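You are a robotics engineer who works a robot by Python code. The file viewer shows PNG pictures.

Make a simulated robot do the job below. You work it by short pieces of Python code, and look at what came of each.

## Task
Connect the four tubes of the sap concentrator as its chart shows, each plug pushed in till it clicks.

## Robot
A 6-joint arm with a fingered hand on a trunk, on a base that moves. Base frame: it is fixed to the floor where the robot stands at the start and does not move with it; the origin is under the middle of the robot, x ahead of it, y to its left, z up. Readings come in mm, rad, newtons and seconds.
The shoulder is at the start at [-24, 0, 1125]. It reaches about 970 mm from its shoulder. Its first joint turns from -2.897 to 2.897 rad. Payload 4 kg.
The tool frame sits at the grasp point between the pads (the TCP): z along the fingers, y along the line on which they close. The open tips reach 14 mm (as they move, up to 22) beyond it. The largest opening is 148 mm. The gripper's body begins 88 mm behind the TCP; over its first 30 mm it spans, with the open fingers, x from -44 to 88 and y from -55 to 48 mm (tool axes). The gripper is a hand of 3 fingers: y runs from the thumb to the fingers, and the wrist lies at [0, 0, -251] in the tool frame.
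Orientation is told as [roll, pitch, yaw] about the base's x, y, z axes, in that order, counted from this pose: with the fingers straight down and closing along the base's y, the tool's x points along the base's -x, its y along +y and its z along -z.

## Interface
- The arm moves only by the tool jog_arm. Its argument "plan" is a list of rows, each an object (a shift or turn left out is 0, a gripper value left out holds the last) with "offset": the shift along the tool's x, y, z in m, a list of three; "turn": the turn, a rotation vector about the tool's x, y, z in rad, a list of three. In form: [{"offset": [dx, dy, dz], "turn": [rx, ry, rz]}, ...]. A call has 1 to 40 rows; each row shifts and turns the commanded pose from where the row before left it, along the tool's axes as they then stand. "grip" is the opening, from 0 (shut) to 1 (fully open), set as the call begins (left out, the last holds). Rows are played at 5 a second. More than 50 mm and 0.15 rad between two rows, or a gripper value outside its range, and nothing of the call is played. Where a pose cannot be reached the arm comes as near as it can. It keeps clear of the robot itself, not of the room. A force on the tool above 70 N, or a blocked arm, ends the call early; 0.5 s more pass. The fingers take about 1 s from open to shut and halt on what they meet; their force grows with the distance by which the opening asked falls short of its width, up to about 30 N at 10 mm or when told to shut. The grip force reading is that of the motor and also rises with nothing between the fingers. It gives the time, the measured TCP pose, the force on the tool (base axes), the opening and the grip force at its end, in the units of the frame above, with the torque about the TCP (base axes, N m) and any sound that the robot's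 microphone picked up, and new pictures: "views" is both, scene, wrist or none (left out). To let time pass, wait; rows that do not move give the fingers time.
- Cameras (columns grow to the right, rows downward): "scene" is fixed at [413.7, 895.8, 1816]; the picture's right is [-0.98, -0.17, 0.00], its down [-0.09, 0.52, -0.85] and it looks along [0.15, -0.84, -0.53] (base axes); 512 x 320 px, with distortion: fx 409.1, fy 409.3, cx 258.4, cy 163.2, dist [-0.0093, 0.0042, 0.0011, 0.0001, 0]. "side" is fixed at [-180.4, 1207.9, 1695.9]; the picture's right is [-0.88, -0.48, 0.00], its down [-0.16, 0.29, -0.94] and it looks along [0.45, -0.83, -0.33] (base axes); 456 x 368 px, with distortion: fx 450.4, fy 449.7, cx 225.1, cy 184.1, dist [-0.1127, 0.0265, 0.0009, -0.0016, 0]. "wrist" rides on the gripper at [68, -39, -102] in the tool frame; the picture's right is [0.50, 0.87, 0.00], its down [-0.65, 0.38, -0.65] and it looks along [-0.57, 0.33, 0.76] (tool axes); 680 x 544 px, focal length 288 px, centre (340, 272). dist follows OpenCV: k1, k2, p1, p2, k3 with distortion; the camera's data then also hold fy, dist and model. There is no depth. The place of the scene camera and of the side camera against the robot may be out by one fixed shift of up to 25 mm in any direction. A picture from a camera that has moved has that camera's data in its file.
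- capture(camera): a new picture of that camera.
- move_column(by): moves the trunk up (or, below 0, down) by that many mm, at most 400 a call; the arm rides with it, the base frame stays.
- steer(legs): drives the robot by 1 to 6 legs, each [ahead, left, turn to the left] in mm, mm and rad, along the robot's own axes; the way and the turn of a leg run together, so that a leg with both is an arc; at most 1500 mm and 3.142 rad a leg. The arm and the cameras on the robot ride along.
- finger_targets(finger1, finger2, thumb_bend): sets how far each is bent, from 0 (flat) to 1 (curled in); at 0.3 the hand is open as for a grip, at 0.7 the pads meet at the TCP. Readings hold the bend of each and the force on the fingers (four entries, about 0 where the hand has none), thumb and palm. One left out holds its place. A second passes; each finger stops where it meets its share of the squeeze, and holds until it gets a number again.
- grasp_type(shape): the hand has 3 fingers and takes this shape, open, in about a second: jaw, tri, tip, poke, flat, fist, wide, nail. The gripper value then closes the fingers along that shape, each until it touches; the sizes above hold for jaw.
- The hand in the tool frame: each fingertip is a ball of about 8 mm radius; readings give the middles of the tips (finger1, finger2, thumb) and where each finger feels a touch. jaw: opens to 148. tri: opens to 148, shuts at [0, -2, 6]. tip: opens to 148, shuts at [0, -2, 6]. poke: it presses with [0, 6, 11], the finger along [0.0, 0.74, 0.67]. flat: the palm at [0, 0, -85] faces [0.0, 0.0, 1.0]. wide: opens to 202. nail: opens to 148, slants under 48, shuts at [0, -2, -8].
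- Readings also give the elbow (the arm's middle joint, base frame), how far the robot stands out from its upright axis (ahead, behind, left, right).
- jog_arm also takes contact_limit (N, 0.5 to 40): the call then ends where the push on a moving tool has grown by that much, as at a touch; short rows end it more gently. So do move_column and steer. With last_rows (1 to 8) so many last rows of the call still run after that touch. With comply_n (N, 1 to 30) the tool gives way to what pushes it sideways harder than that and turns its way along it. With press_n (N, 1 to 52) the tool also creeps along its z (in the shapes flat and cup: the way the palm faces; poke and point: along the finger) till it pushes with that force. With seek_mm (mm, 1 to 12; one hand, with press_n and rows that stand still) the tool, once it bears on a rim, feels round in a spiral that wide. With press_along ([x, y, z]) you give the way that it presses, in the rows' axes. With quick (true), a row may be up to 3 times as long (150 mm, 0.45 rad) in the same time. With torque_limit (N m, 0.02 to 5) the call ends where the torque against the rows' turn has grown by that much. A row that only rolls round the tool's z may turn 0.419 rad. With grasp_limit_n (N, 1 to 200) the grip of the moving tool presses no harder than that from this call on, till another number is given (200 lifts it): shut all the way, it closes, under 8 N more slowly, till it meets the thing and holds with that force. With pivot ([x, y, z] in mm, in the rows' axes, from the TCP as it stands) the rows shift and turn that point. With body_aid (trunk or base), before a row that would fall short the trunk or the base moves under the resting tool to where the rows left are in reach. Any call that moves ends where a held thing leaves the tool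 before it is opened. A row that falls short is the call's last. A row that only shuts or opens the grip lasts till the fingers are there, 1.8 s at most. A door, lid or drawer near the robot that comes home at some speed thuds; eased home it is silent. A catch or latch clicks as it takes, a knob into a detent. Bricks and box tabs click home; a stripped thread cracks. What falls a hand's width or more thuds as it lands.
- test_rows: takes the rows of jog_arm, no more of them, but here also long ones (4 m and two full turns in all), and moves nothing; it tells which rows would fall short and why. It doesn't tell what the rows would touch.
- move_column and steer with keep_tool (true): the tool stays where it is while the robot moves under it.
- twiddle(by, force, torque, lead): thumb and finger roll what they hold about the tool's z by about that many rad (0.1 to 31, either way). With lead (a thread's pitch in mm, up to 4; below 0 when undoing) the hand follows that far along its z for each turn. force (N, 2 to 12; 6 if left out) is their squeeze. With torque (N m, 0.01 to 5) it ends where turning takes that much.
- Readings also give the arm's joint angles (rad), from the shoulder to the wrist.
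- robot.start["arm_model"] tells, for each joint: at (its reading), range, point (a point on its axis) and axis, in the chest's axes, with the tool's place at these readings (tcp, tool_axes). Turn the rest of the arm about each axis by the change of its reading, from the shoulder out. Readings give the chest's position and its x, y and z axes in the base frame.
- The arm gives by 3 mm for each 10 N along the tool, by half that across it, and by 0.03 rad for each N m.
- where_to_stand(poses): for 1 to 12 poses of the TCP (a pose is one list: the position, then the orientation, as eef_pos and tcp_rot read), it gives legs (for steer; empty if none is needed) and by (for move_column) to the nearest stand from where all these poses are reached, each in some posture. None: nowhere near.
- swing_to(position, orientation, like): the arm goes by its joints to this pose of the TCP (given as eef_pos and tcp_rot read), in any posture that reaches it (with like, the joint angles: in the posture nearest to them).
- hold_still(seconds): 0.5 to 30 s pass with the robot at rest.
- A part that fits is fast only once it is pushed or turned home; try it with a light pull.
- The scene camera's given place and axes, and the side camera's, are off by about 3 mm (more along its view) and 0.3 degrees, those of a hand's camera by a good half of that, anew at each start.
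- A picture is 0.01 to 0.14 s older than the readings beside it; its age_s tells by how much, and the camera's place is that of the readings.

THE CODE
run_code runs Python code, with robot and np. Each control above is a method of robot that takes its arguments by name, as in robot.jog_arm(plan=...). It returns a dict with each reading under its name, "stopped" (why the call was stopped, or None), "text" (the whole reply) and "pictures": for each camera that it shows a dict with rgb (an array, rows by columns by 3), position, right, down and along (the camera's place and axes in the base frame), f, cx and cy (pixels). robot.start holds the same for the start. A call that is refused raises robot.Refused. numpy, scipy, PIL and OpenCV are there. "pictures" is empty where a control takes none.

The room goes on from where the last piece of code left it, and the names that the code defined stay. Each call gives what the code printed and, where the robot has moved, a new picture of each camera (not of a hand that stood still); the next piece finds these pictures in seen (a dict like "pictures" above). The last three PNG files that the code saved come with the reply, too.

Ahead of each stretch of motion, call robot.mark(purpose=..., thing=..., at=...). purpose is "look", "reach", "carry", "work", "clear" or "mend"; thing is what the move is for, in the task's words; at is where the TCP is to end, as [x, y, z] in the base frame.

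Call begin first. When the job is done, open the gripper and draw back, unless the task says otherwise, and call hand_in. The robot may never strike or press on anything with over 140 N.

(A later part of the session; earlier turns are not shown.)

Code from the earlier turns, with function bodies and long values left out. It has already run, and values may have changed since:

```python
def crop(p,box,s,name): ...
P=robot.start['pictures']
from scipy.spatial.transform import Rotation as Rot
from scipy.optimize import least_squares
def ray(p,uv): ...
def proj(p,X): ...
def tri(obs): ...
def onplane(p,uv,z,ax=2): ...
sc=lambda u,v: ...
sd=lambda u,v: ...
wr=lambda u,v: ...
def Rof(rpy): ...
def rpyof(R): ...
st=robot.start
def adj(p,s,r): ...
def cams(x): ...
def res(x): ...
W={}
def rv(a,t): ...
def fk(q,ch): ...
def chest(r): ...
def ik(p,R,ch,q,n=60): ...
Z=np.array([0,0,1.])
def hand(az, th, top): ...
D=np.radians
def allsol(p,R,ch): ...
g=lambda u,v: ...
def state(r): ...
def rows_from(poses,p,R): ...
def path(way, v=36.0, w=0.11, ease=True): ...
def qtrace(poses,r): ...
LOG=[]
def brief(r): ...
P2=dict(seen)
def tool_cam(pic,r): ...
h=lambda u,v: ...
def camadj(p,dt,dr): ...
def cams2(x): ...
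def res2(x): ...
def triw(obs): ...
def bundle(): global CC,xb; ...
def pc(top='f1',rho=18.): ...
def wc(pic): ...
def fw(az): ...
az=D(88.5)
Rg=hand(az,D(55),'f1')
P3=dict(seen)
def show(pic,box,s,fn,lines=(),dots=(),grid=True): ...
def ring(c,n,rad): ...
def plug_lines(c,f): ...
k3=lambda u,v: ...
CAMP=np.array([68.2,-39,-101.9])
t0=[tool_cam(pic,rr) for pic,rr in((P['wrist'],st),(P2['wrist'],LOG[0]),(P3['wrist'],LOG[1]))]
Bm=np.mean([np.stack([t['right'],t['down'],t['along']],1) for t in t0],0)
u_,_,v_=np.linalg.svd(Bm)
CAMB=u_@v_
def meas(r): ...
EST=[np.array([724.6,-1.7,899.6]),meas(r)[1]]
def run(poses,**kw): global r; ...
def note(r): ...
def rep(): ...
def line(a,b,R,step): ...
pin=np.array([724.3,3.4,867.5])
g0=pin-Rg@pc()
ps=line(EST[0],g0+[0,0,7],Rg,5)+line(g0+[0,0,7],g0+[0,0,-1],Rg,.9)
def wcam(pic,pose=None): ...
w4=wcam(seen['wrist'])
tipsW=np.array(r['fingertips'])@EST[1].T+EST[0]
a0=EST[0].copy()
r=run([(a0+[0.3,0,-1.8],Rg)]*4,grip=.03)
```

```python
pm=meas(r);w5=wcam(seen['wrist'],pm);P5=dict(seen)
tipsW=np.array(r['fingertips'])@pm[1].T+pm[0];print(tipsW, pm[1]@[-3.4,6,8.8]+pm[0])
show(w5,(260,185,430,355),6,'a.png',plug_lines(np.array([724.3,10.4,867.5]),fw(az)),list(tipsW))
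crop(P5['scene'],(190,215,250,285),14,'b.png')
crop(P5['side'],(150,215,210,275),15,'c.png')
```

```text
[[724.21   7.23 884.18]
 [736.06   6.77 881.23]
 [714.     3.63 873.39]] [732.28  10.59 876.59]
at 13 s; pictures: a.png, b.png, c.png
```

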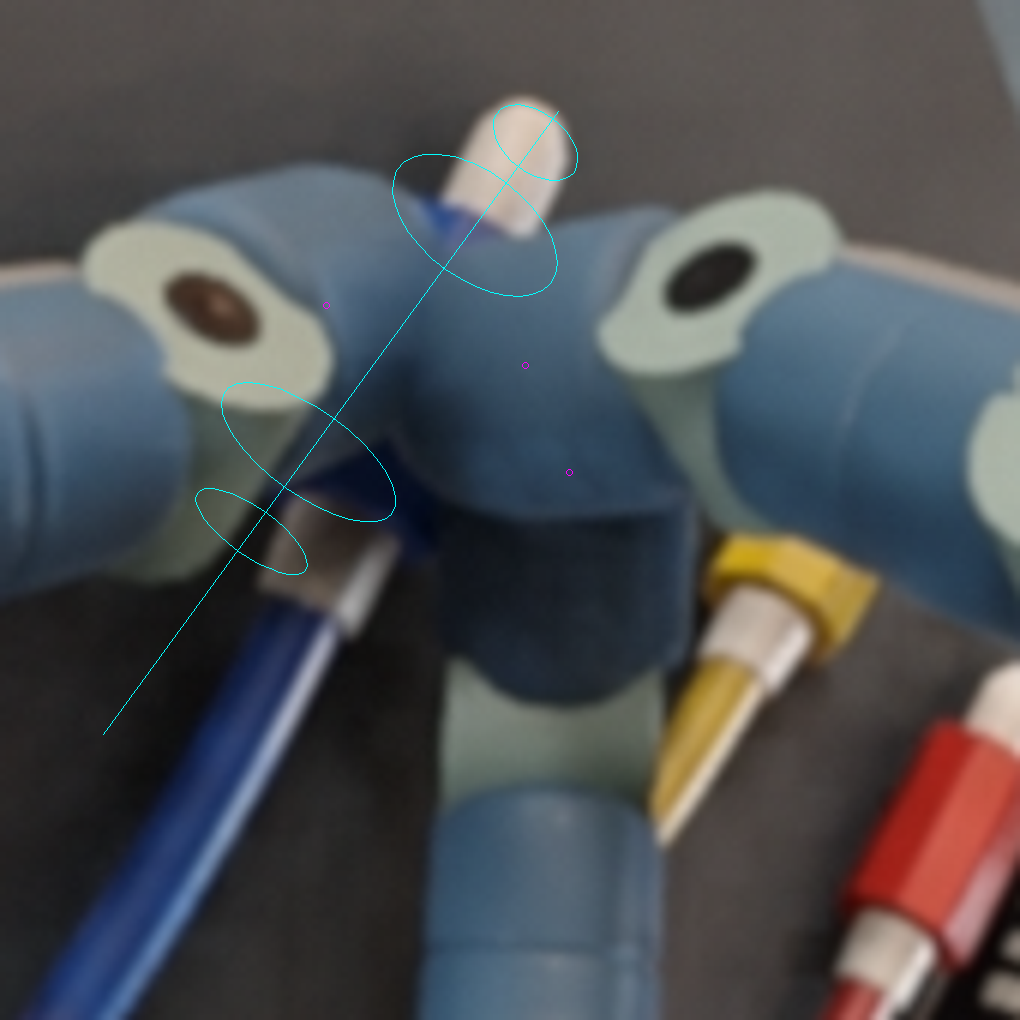

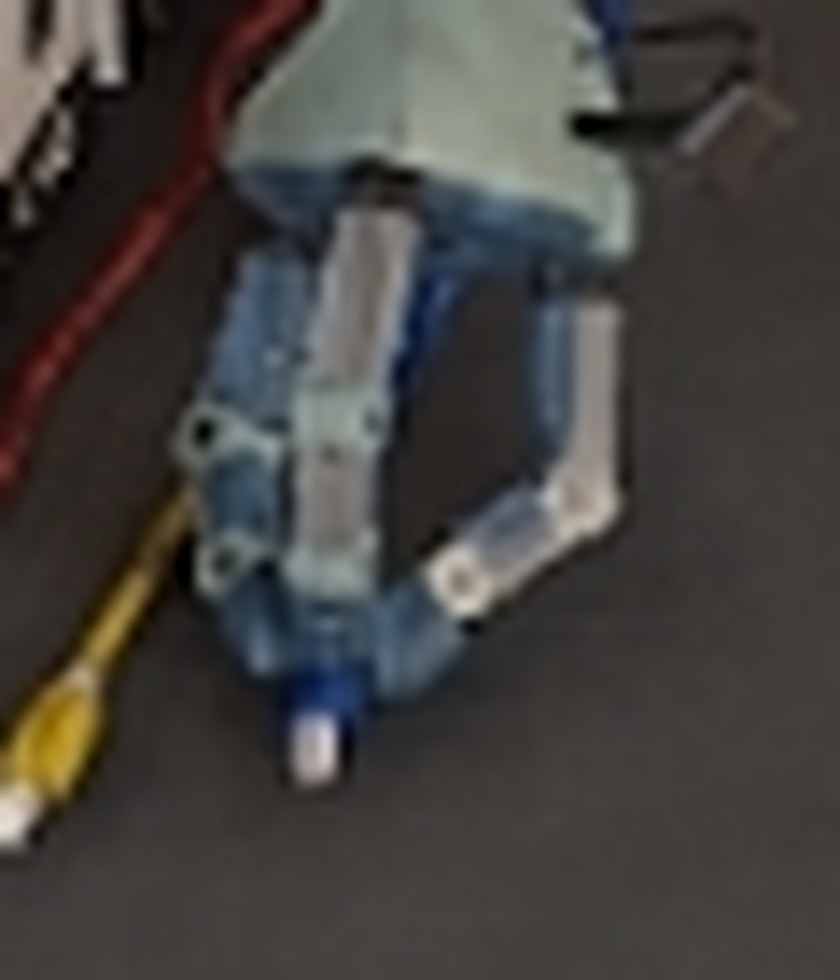

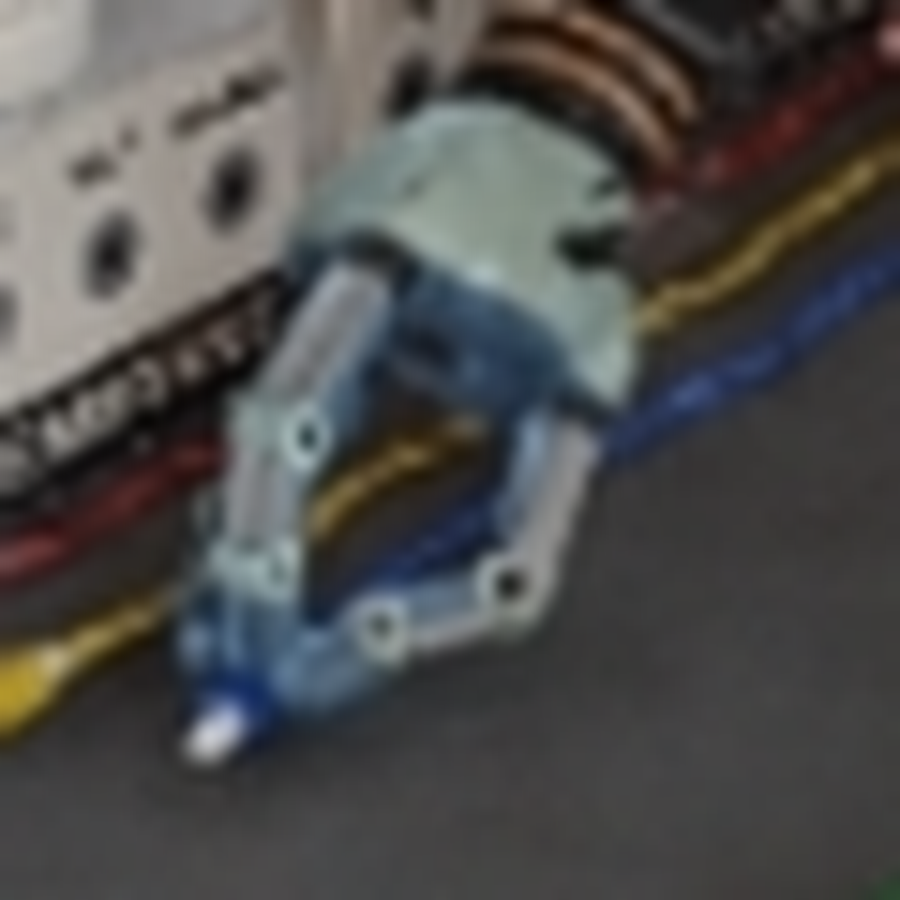

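```python
A=onplane(w5,k3(520,146),867.5);B=onplane(w5,k3(305,606),867.5);print(A,B,np.linalg.norm(A-B))
az=np.arctan2(*(A-B)[[1,0]]);print(np.degrees(az))
ctr=A-fw(az)*23.8
Rg=hand(az,D(52),'f1');pin=ctr-fw(az)*6
EST[0]=(EST[0]+pm[0])/2+[0,0,-.3]
g0=pin-Rg@pc()
robot.mark(purpose="mend",thing="blue tube's left plug",at=list(map(float,g0)))
ps=[(EST[0]+[0,0,3],EST[1]),(EST[0]+[0,0,6],EST[1])]
ps+=path([ps[-1],(g0+[0,0,6],Rg)],v=5,w=.06,ease=False)
r=run(ps,grip=.21);rep()
```

```text
[723.79  32.57 867.5 ] [731.76 -11.54 867.5 ] 44.82958172351492
100.24826417167974
{'stopped': None, 'eef_pos': [728.5, 4.8, 882.8], 'tcp_rot': [0.578, 0.749, -0.635], 'wrist_force': [-0.1, 1.5, 0.3], 'moment': [0.02, 0.01, 0.02], 'finger_gap': 31.6, 'grip_force': 0.0, 'bend': [0.62, 0.62, 0.61], 'finger forces': [0.0, 0.1, 0.0, 0.0, 0.1, 0.1], 'fingertips': [[20.8, 11.9, 6.2], [-20.4, 11.2, 6.2], [-0.2, -23.3, 5.9]], 'joint angles': [0.002, 1.077, 0.0, 1.031, 0.942, 1.293, -1.171]}
[]
EST [729.05   4.11 883.87] meas [729.35   3.89 883.18]
at 15 s; pictures: scene, wrist, side
```

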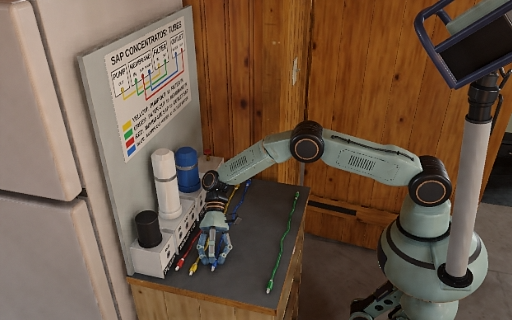

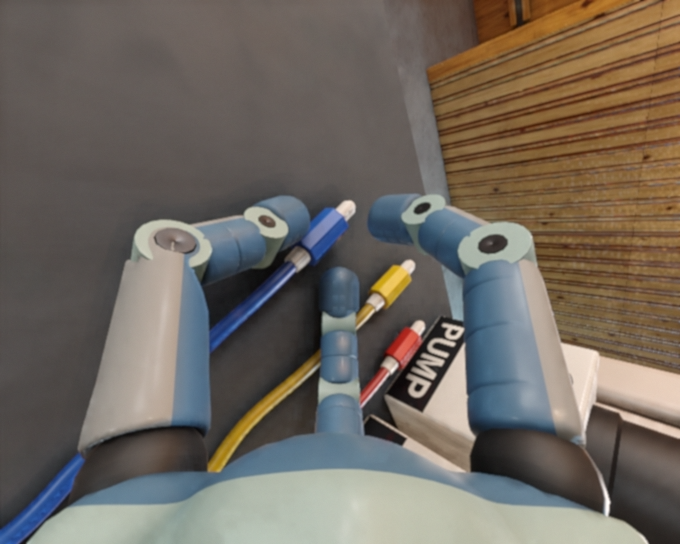

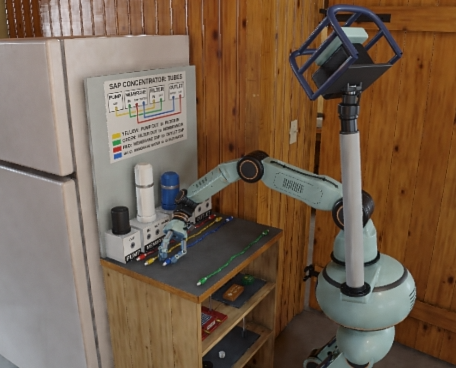

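```python
w6=wcam(seen['wrist']);P6=dict(seen)
tipsW=np.array(r['fingertips'])@EST[1].T+EST[0];print(tipsW)
show(w6,(260,185,430,355),6,'a.png',plug_lines(ctr,fw(az))+plug_lines(W['yL'],fw(D(85)))+plug_lines(W['rL'],fw(D(82))),list(tipsW))
```

```text
[[725.44  23.41 898.95]
 [749.1    5.15 870.58]
 [709.77  -2.02 870.88]]
at 15 s; pictures: a.png
```

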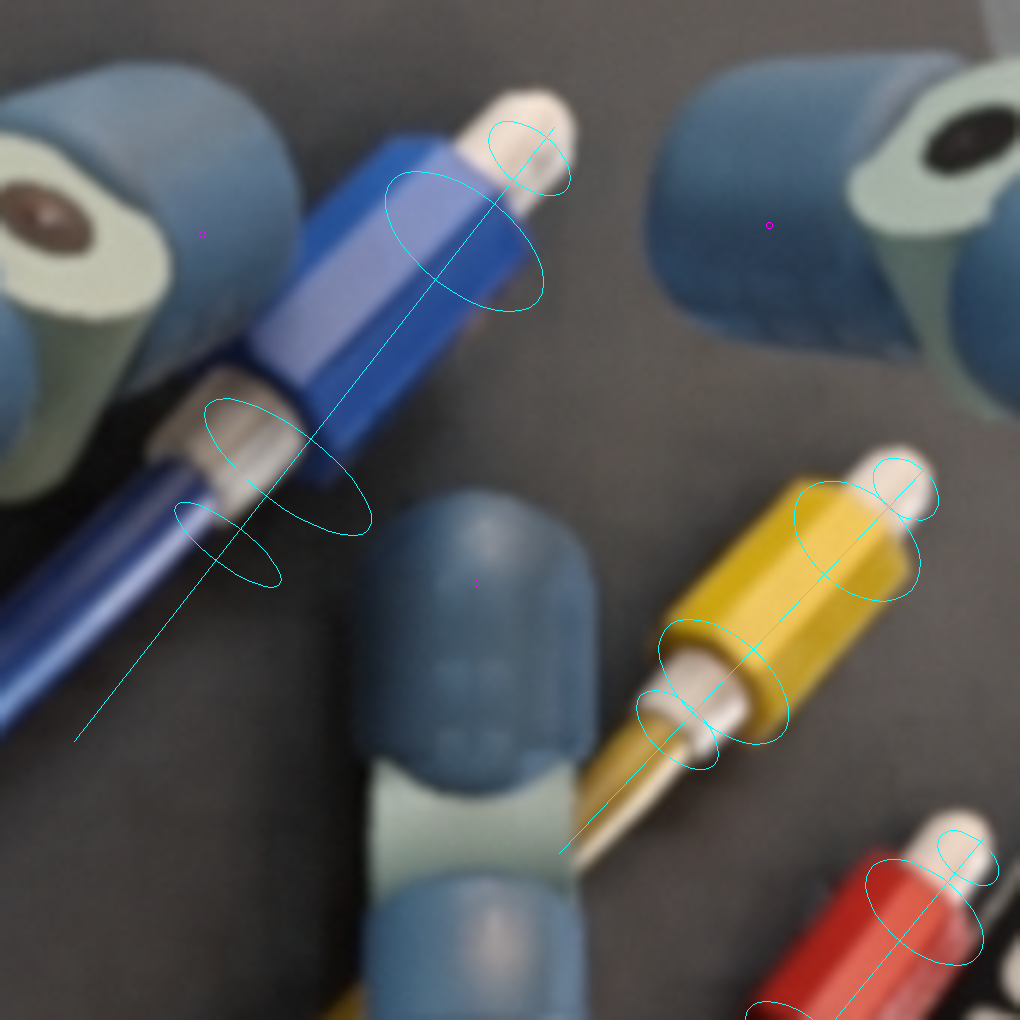

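```python
A=onplane(w6,k3(531,135),867.5);B=onplane(w6,k3(192,480),867.5);print(A,B,np.linalg.norm(A-B))
az=np.arctan2(*(A-B)[[1,0]]);print(np.degrees(az))
ctr=(A+B)/2-fw(az)*1.4;print(ctr)
Rg=hand(az,D(52),'f1');pin=ctr-fw(az)*6
g0=pin-Rg@pc()
ps=path([tuple(EST),(g0+[0,0,5.5],Rg)],v=5,w=.07,ease=False)+line(g0+[0,0,5.5],g0+[0,0,-2.5],Rg,2.5)+[(g0+[0,0,-2.5],Rg)]*2
robot.mark(purpose="reach",thing="blue tube's left plug",at=list(map(float,g0)))
r=run(ps);rep()
pm=meas(r);print(np.array(r['fingertips'])@pm[1].T+pm[0])
```

```text
[722.14  33.87 867.5 ] [725.57 -11.23 867.5 ] 45.23544016854933
94.35515689149409
[723.96   9.93 867.5 ]
{'stopped': None, 'eef_pos': [723.6, 4.2, 880.1], 'tcp_rot': [0.571, 0.759, -0.738], 'wrist_force': [-3.2, 0.0, 13.6], 'moment': [0.01, 0.22, 0.05], 'finger_gap': 29.8, 'grip_force': 0.1, 'bend': [0.62, 0.62, 0.62], 'finger forces': [0.0, 1.6, 0.0, 0.0, 12.3, 0.0], 'fingertips': [[20.8, 11.9, 6.2], [-19.8, 11.6, 5.2], [-0.1, -21.1, 4.7]], 'joint angles': [0.005, 1.023, 0.0, 1.169, 1.014, 1.196, -1.192]}
['mean force: [-3.51, -0.38, 12.86]', 'touch: [-, [-27.0, 10.9, 11.0], [-4.9, -21.9, 14.5]]']
EST [724.     4.21 880.62] meas [724.     4.21 880.62]
[[722.44  23.68 895.82]
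 [744.05   2.98 868.36]
 [706.     0.02 869.4 ]]
at 17 s; pictures: scene, wrist, side
```

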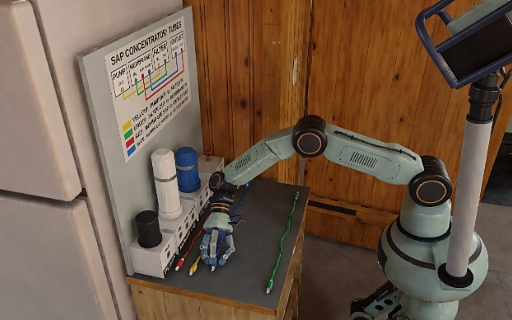

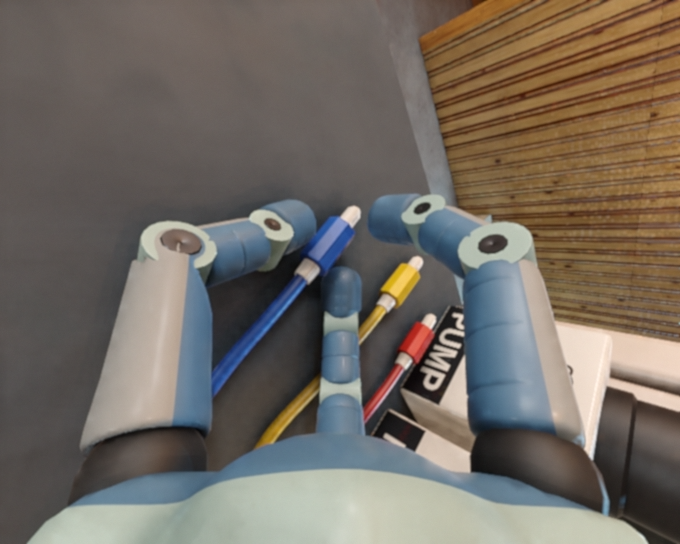

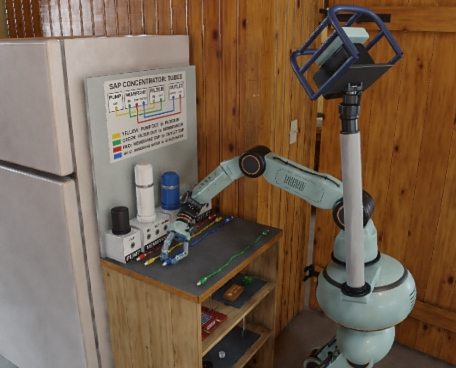

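```python
EST[0]=g0+[0,0,-2.5];EST[1]=Rg
def fing(**kw):
    global r
    r=robot.finger_targets(**kw);LOG.append(r);return r
def tipsw():
    pm=meas(r);return np.array(r['fingertips'])@pm[1].T+pm[0]
fing(thumb_bend=.70);rep();print(tipsw())
```

```text
{'stopped': None, 'eef_pos': [724.1, 3.9, 878.6], 'tcp_rot': [0.578, 0.754, -0.736], 'wrist_force': [-0.9, -2.4, 11.1], 'moment': [-0.02, -0.05, 0.05], 'finger_gap': 15.3, 'grip_force': 6.1, 'bend': [0.62, 0.62, 0.7], 'finger forces': [0.0, 4.9, 0.0, 0.1, 5.8, 0.0], 'fingertips': [[20.8, 11.9, 6.2], [-19.8, 12.8, 5.9], [-0.8, -10.9, 9.0]], 'joint angles': [0.005, 1.023, 0.0, 1.173, 1.018, 1.189, -1.203]}
['mean force: [-1.7, -1.85, 10.32]', 'touch: [-, [-24.9, 11.8, 9.1], [-4.5, -12.4, 17.1]]']
EST [724.34   4.91 875.66] meas [724.62   3.98 879.08]
[[722.97  23.45 894.28]
 [745.72   3.72 867.04]
 [715.38   6.66 868.7 ]]
at 18 s; pictures: scene, wrist, side
```

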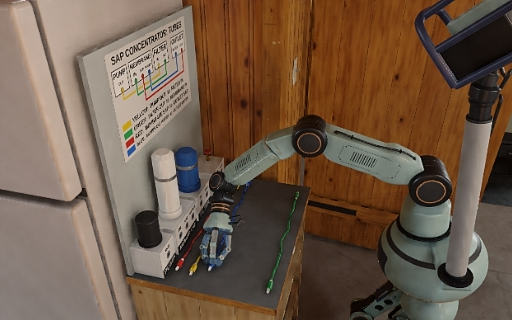

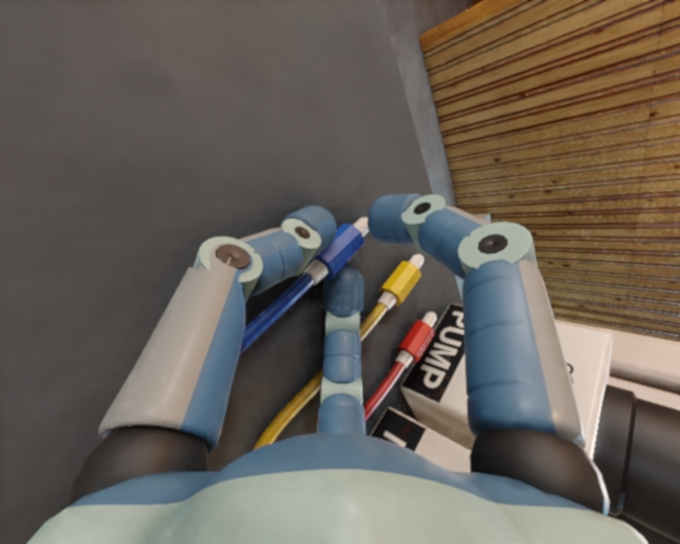

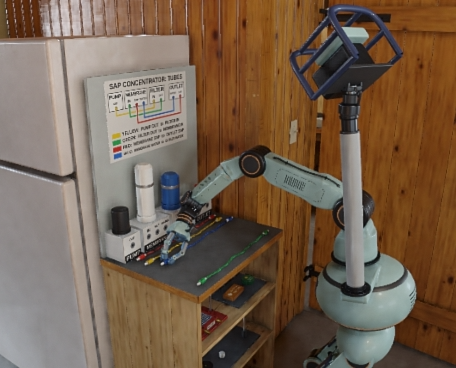

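```python
pm=meas(r);w7=wcam(seen['wrist'],pm);P7=dict(seen)
show(w7,(260,185,430,355),6,'a.png',[],list(tipsw()))
crop(P7['scene'],(190,215,250,285),14,'b.png')
```

```text
at 18 s; pictures: a.png, b.png
```

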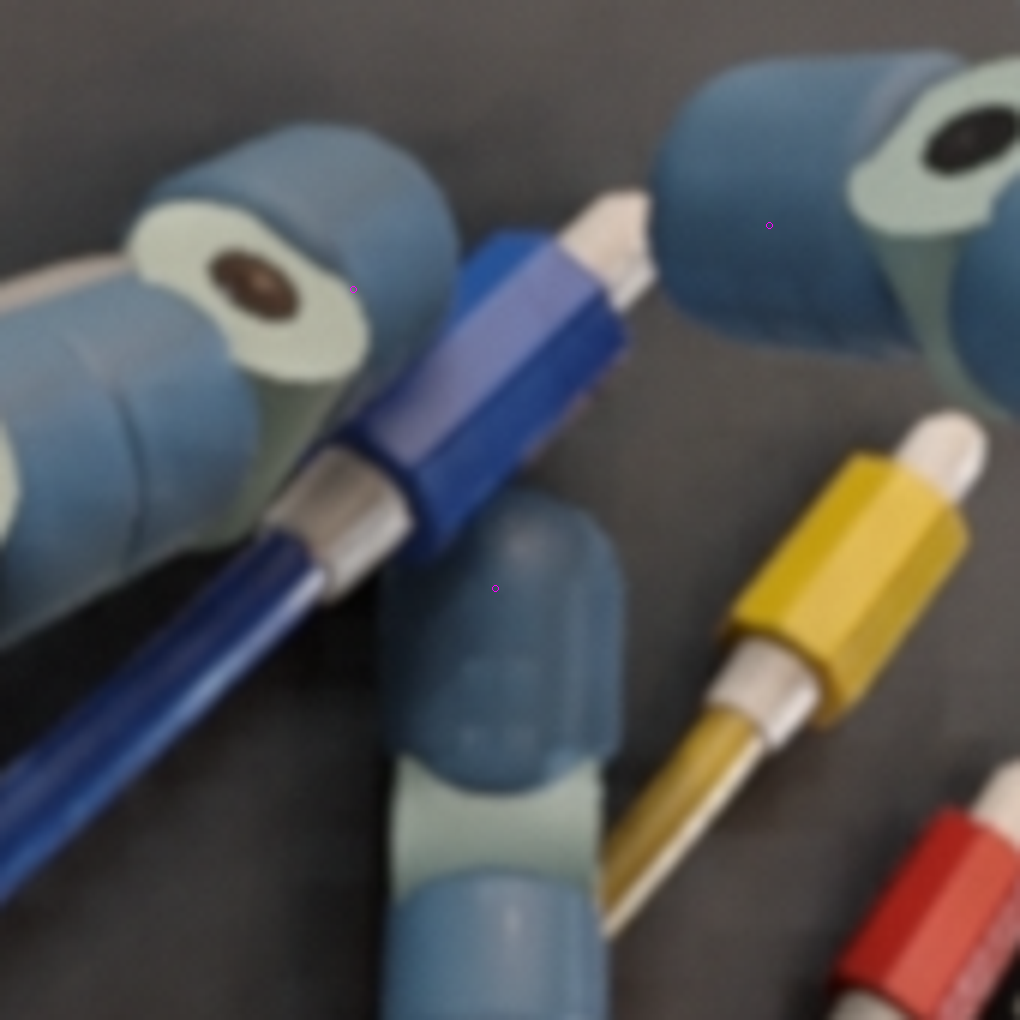

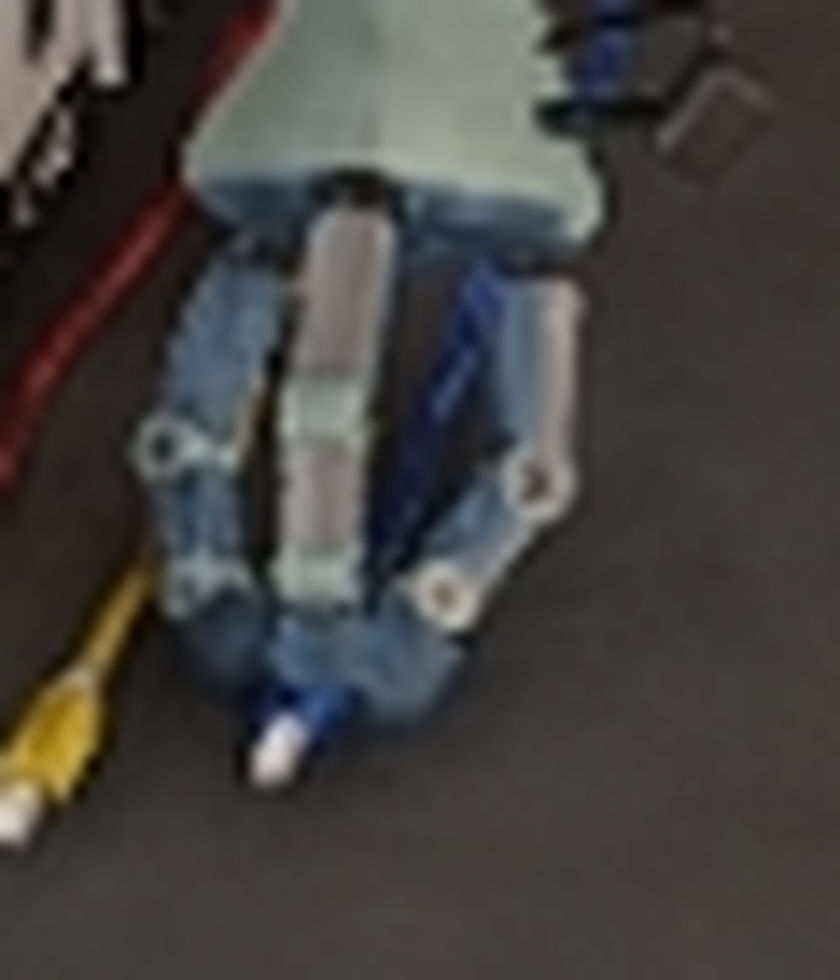

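```python
fing(finger2=.68,thumb_bend=.75);rep();print(tipsw())
pm=meas(r);c=robot.capture(camera='wrist');w8=wcam(c['pictures']['wrist'],pm)
show(w8,(260,185,430,355),6,'a.png',[],list(tipsw()))
```

```text
{'stopped': None, 'eef_pos': [725.6, 3.9, 879.0], 'tcp_rot': [0.58, 0.753, -0.735], 'wrist_force': [0.7, -1.7, 6.8], 'moment': [0.04, -0.11, -0.05], 'finger_gap': 12.6, 'grip_force': 9.4, 'bend': [0.62, 0.62, 0.69], 'finger forces': [0.0, 12.6, 0.0, 0.0, 6.0, 0.1], 'fingertips': [[20.8, 11.9, 6.2], [-14.8, 15.2, 9.0], [0.0, -7.9, 5.1]], 'joint angles': [0.005, 1.023, 0.0, 1.175, 1.021, 1.185, -1.206]}
['mean force: [-1.01, -1.94, 6.84]', 'touch: [-, [-16.5, 11.1, 11.5], [-2.8, -2.9, 7.4]]']
EST [724.34   4.91 875.66] meas [725.31   4.7  878.34]
[[723.66  24.17 893.53]
 [745.56  10.19 868.81]
 [718.39   5.81 872.06]]
at 19 s; pictures: scene, wrist, side, a.png
```

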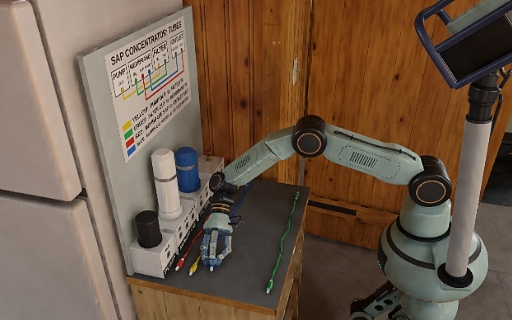

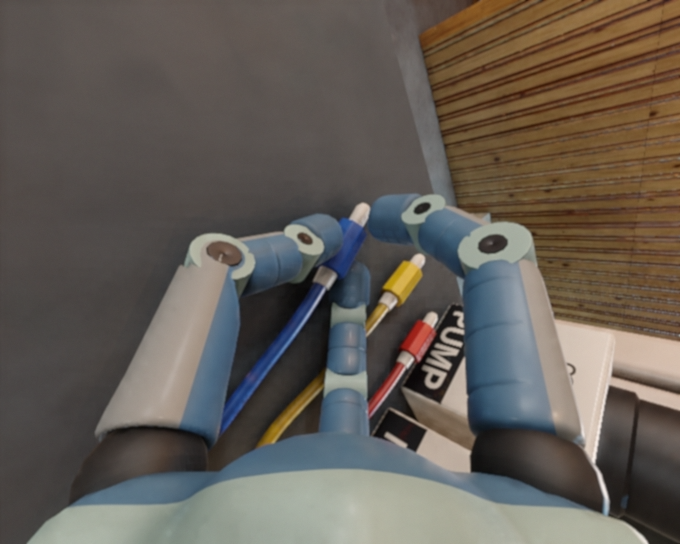

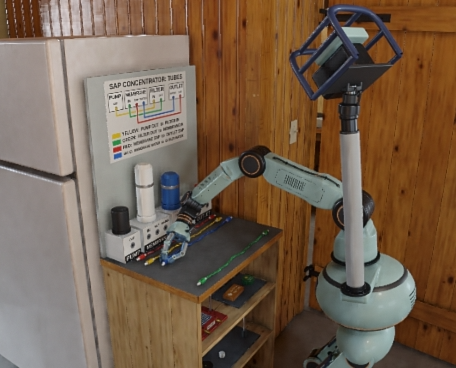

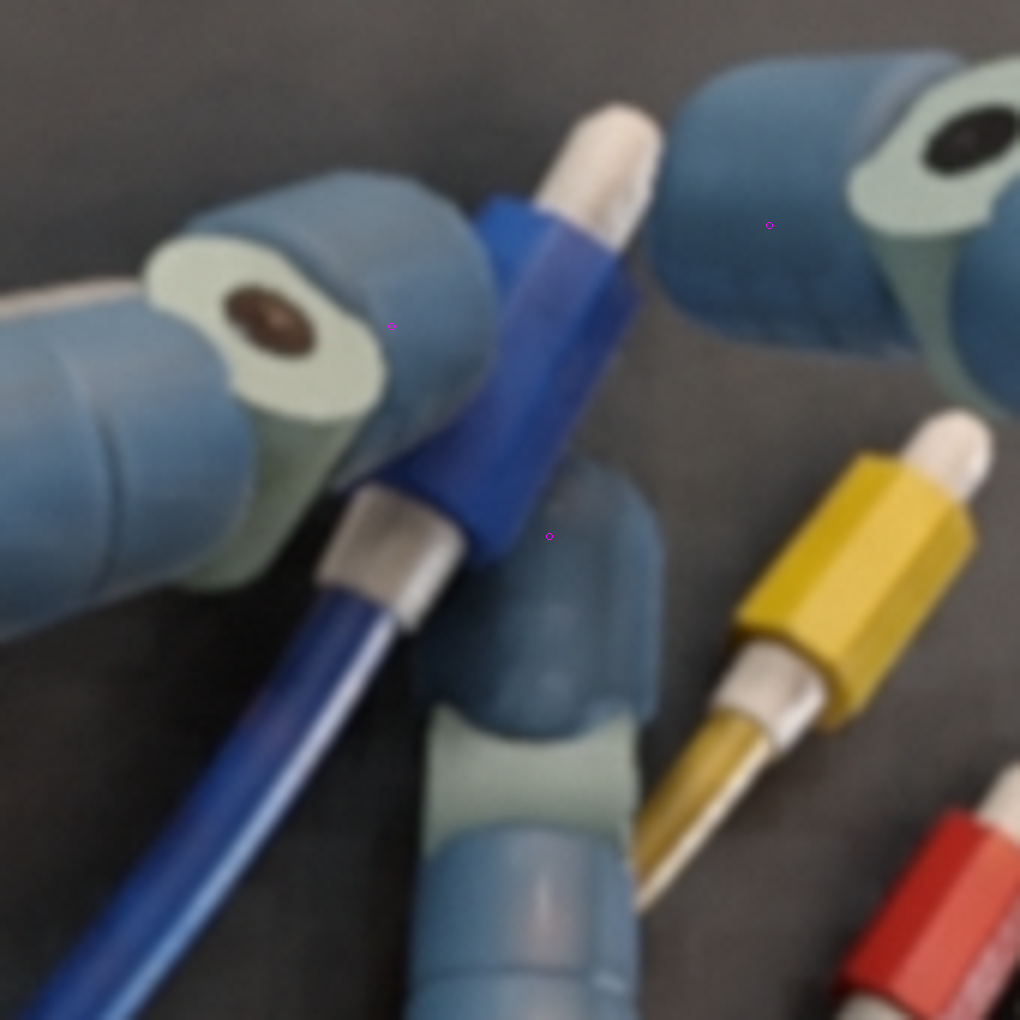

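```python
a0=EST[0].copy()
robot.mark(purpose="carry",thing="blue tube's left plug",at=[800,-142,930])
r=run([(a0+[0,0,z],Rg) for z in(4,10,18,28,38,45)]);rep();print(tipsw())
c=robot.capture(camera='wrist');w8=wcam(c['pictures']['wrist'])
show(w8,(260,185,430,355),6,'a.png',[],list(tipsw()))
crop(robot.capture(camera='side')['pictures']['side'],(150,205,210,275),14,'b.png')
```

```text
{'stopped': None, 'eef_pos': [723.9, 5.3, 919.3], 'tcp_rot': [0.573, 0.756, -0.739], 'wrist_force': [0.0, 0.1, 0.5], 'moment': [0.0, 0.01, 0.0], 'finger_gap': 11.4, 'grip_force': 5.1, 'bend': [0.62, 0.6, 0.68], 'finger forces': [0.0, 4.4, 0.0, 0.0, 4.5, 0.0], 'fingertips': [[20.8, 11.9, 6.2], [-19.8, 12.0, 9.9], [-0.5, -5.6, 1.1]], 'joint angles': [0.003, 0.946, 0.0, 1.203, 1.0, 1.213, -1.154]}
['touch: [-, [-16.4, 8.1, 7.4], [-3.9, -1.9, 3.9]]']
EST [724.22   5.22 920.04] meas [723.92   5.94 918.59]
[[722.35  25.44 933.75]
 [744.05   8.5  903.68]
 [719.42   4.48 915.36]]
at 21 s; pictures: scene, wrist, side, a.png, b.png
```

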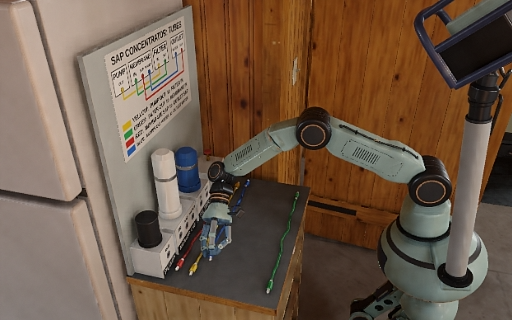

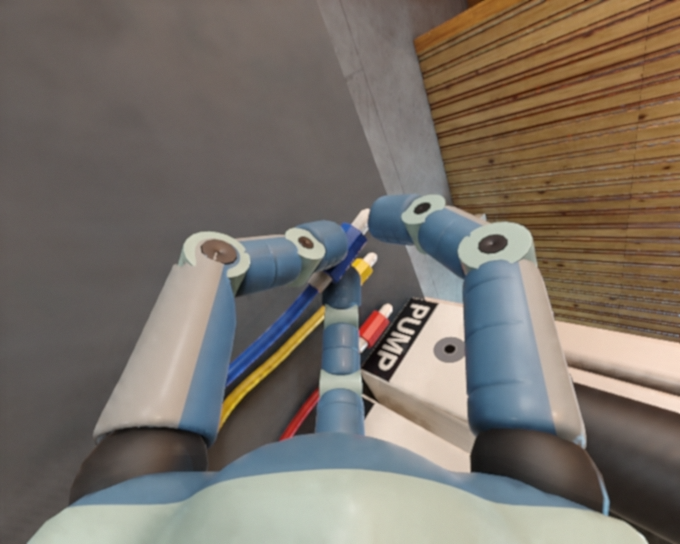

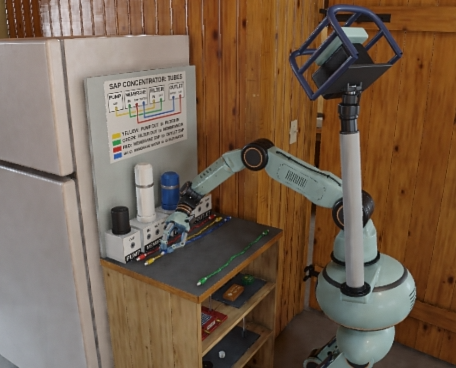

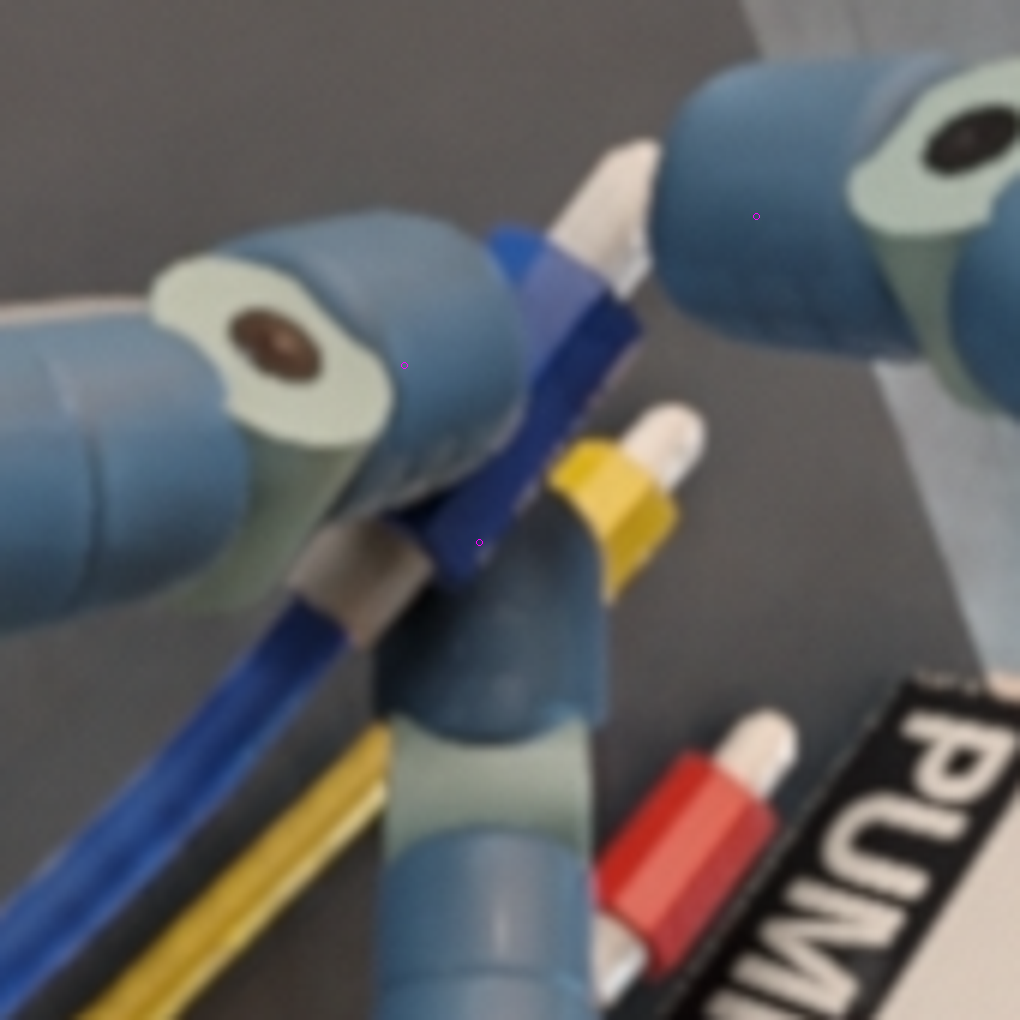

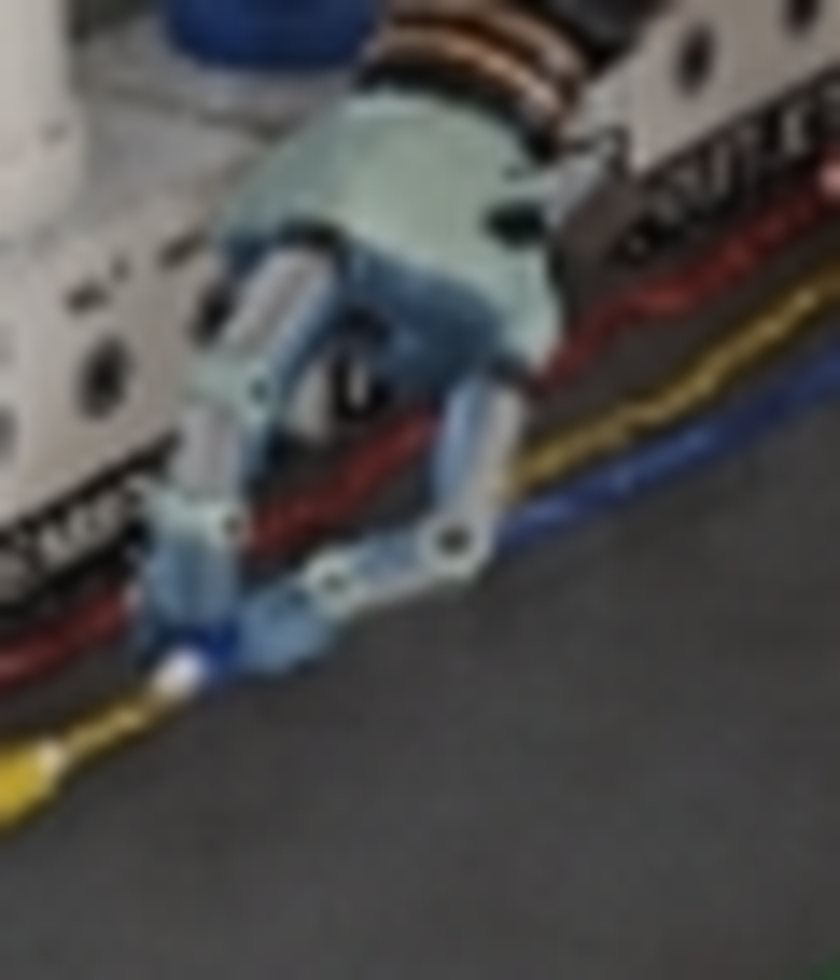

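```python
fing(finger2=.77,thumb_bend=.82);rep();print(tipsw())
def grab():
    return {k:robot.capture(camera=k)['pictures'][k] for k in('wrist','scene','side')}
G=grab();w8=wcam(G['wrist'])
show(w8,(260,185,430,355),6,'a.png',[],list(tipsw()))
crop(G['side'],(150,205,210,275),14,'b.png')
crop(G['scene'],(185,205,245,275),14,'c.png')
```

```text
{'stopped': None, 'eef_pos': [723.8, 5.3, 919.5], 'tcp_rot': [0.573, 0.756, -0.739], 'wrist_force': [0.3, 0.0, -0.5], 'moment': [-0.01, -0.01, 0.0], 'finger_gap': 9.3, 'grip_force': 11.7, 'bend': [0.62, 0.6, 0.74], 'finger forces': [0.0, 11.8, 0.0, 0.0, 12.4, 0.1], 'fingertips': [[20.8, 11.9, 6.2], [-20.0, 14.5, 10.4], [-0.2, -1.1, 1.0]], 'joint angles': [0.003, 0.946, 0.0, 1.201, 1.0, 1.215, -1.154]}
['mean force: [0.04, -0.54, -0.18]', 'touch: [-, [-15.3, 11.1, 8.5], [-4.7, 2.3, 8.1]]']
EST [724.22   5.22 920.04] meas [724.02   6.01 919.11]
[[722.43  25.51 934.28]
 [746.34   9.82 904.75]
 [723.14   6.29 917.92]]
at 22 s; pictures: scene, wrist, side, a.png, b.png, c.png
```

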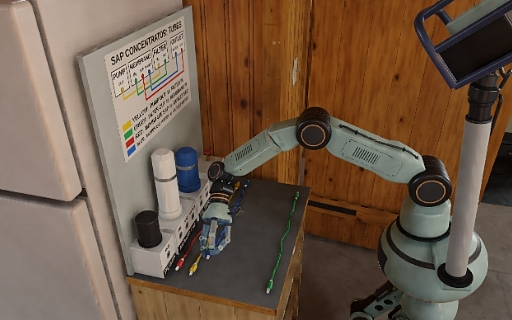

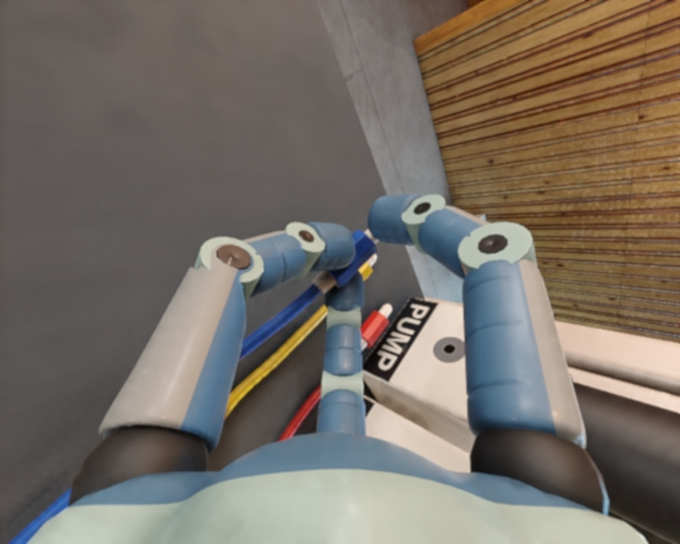

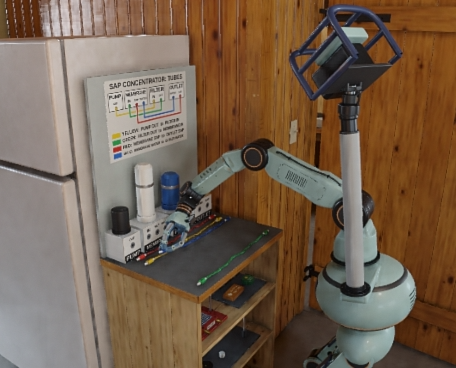

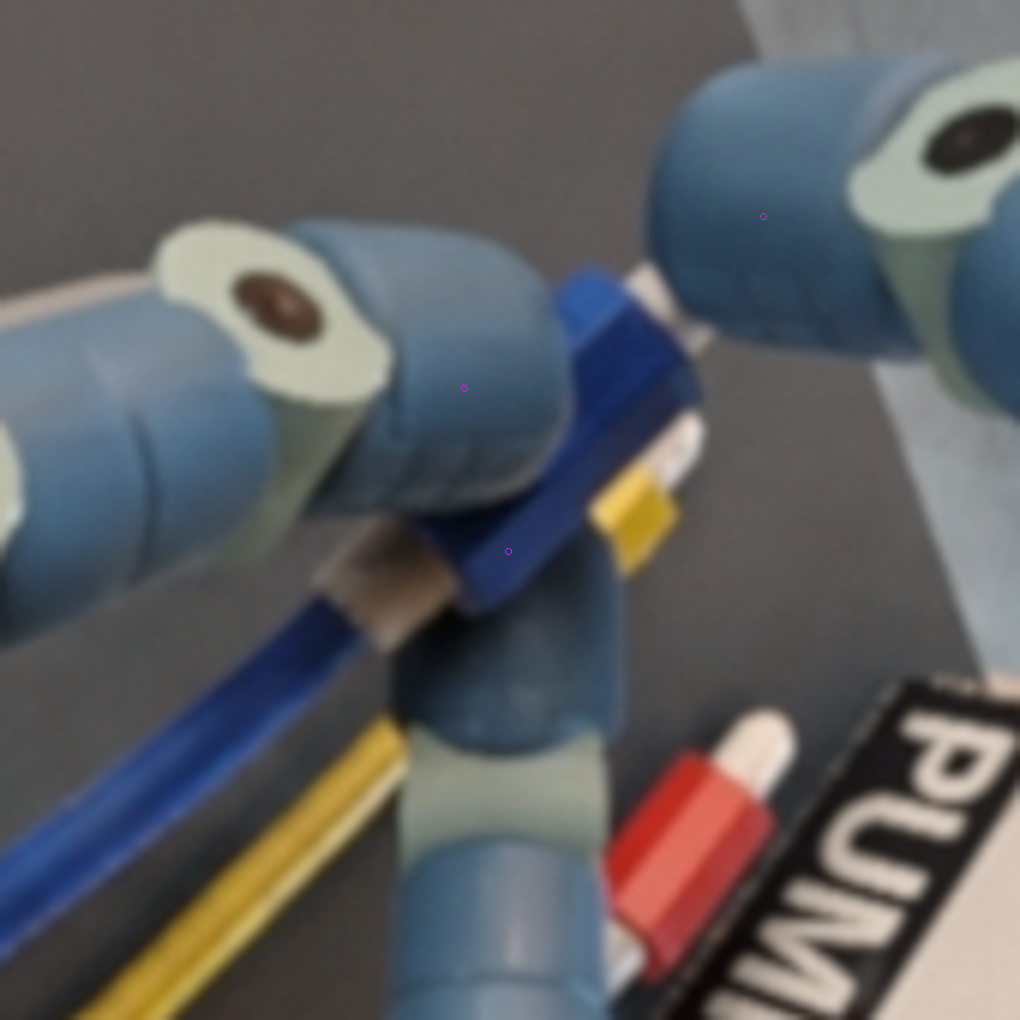

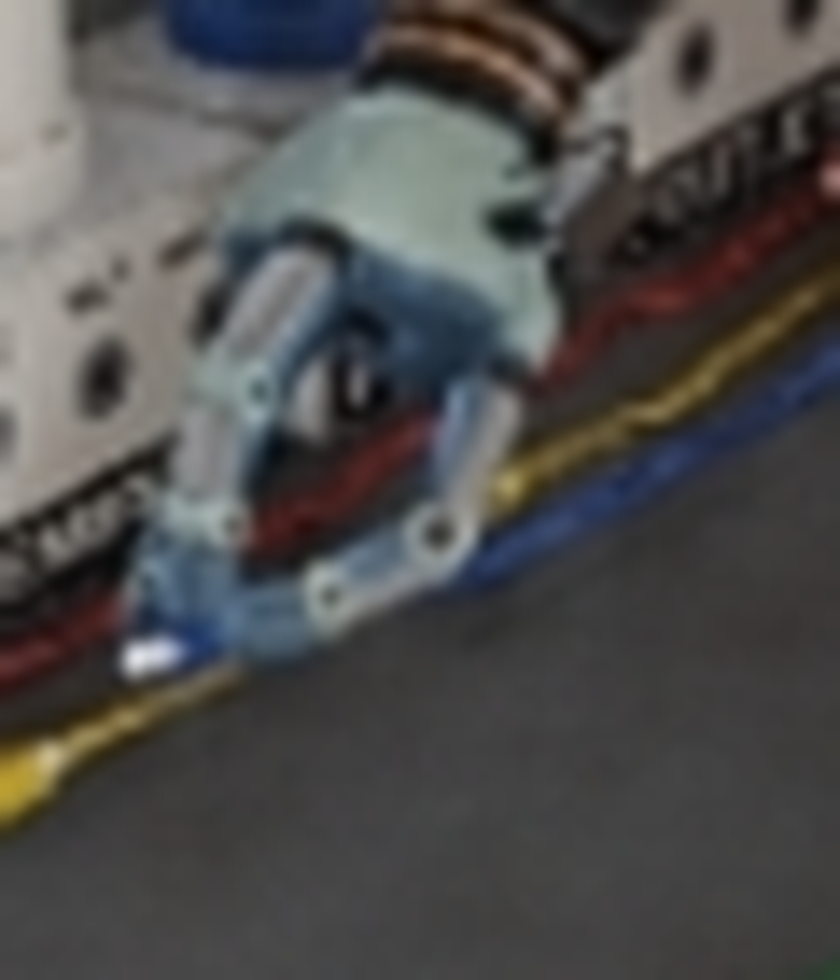

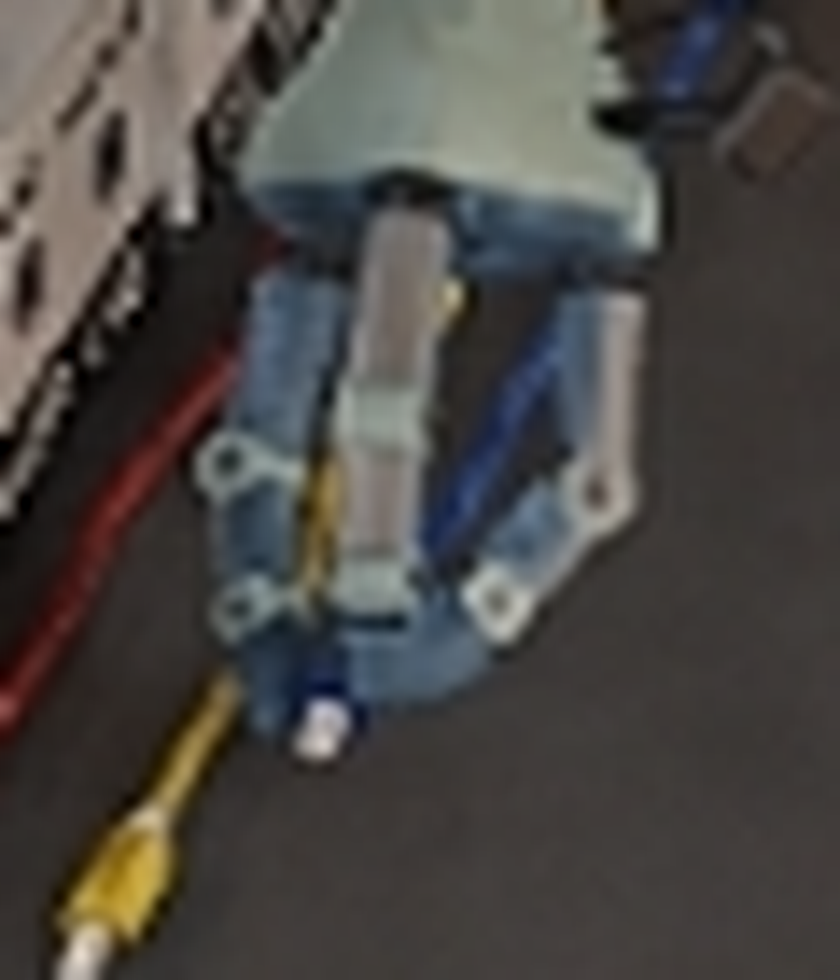

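```python
def fixcam(k,pic):
    o=dict(CC[k]);o['rgb']=pic['rgb'];return o
def cr(box,s): return lambda u,v:(box[0]+u/s-.5,box[1]+v/s-.5)
SS={'ball':23.8,'front':13.,'ctr':0.,'rear':-13.,'collar':-21.3}
def fitplug(obs,c0,f0,pinch=None):
    # obs: (camera, uv, station, sigma)
    a=np.cross(f0,Z);a/=np.linalg.norm(a);b=np.cross(f0,a)
    def dec(x):
        f=f0+x[3]*a+x[4]*b;return c0+x[:3],f/np.linalg.norm(f)
    def rs(x):
        c,f=dec(x);o=[]
        for cam,uv,s_,sg in obs:o+=list((proj(cam,c+f*SS.get(s_,s_))[0]-uv)/sg)
        if pinch is not None:
            m=(pinch[0]+pinch[1])/2;ch_=pinch[0]-pinch[1];ch_/=np.linalg.norm(ch_)
            d=m-c;d=d-f*(d@f);o+=[d@ch_/1.,d@np.cross(ch_,f)/2.5,f@ch_/.2]
        return np.array(o)
    s=least_squares(rs,np.zeros(5));c,f=dec(s.x)
    cov=np.linalg.inv(s.jac.T@s.jac);sd=np.sqrt(np.diag(cov))
    print('plug',c,'az %.1f el %.1f'%(np.degrees(np.arctan2(f[1],f[0])),np.degrees(np.arcsin(f[2]))),'sd',sd[:3],np.degrees(sd[3:]),'res',s.fun)
    return c,f
T=tipsw()
sc_,sd_=fixcam('scene',G['scene']),fixcam('side',G['side'])
c,f=fitplug([(w8,k3(642,337),'front',1.5),(w8,k3(425,548),'rear',1.5),(w8,k3(350,612),'collar',1.),
 (sc_,cr((185,205),14)(319,742),'ball',.5),(sd_,cr((150,205),14)(140,660),'ball',.5)],T[1:].mean(0),fw(az),T[1:])
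ct,ft=EST[1].T@(c-EST[0]),EST[1].T@f;print('tool',ct,ft)
print('along',(T-c)@f)
show(w8,(260,185,430,355),6,'a.png',plug_lines(c,f),list(T))
show(sd_,(150,205,210,275),14,'b.png',plug_lines(c,f),list(T))
show(sc_,(185,205,245,275),14,'c.png',plug_lines(c,f),list(T))
```

```text
plug [735.35  13.34 912.2 ] az 88.7 el 9.9 sd [0.55 0.58 0.73] [2.06 2.77] res [-0.44  0.61  0.05 -0.63  0.35 -0.13  0.12 -0.35  0.79 -0.2  -0.45 -0.08  0.32]
tool [-7.35  9.29 10.53] [0.59 0.45 0.67]
along [15.49 -4.5  -6.23]
at 22 s; pictures: a.png, b.png, c.png
```

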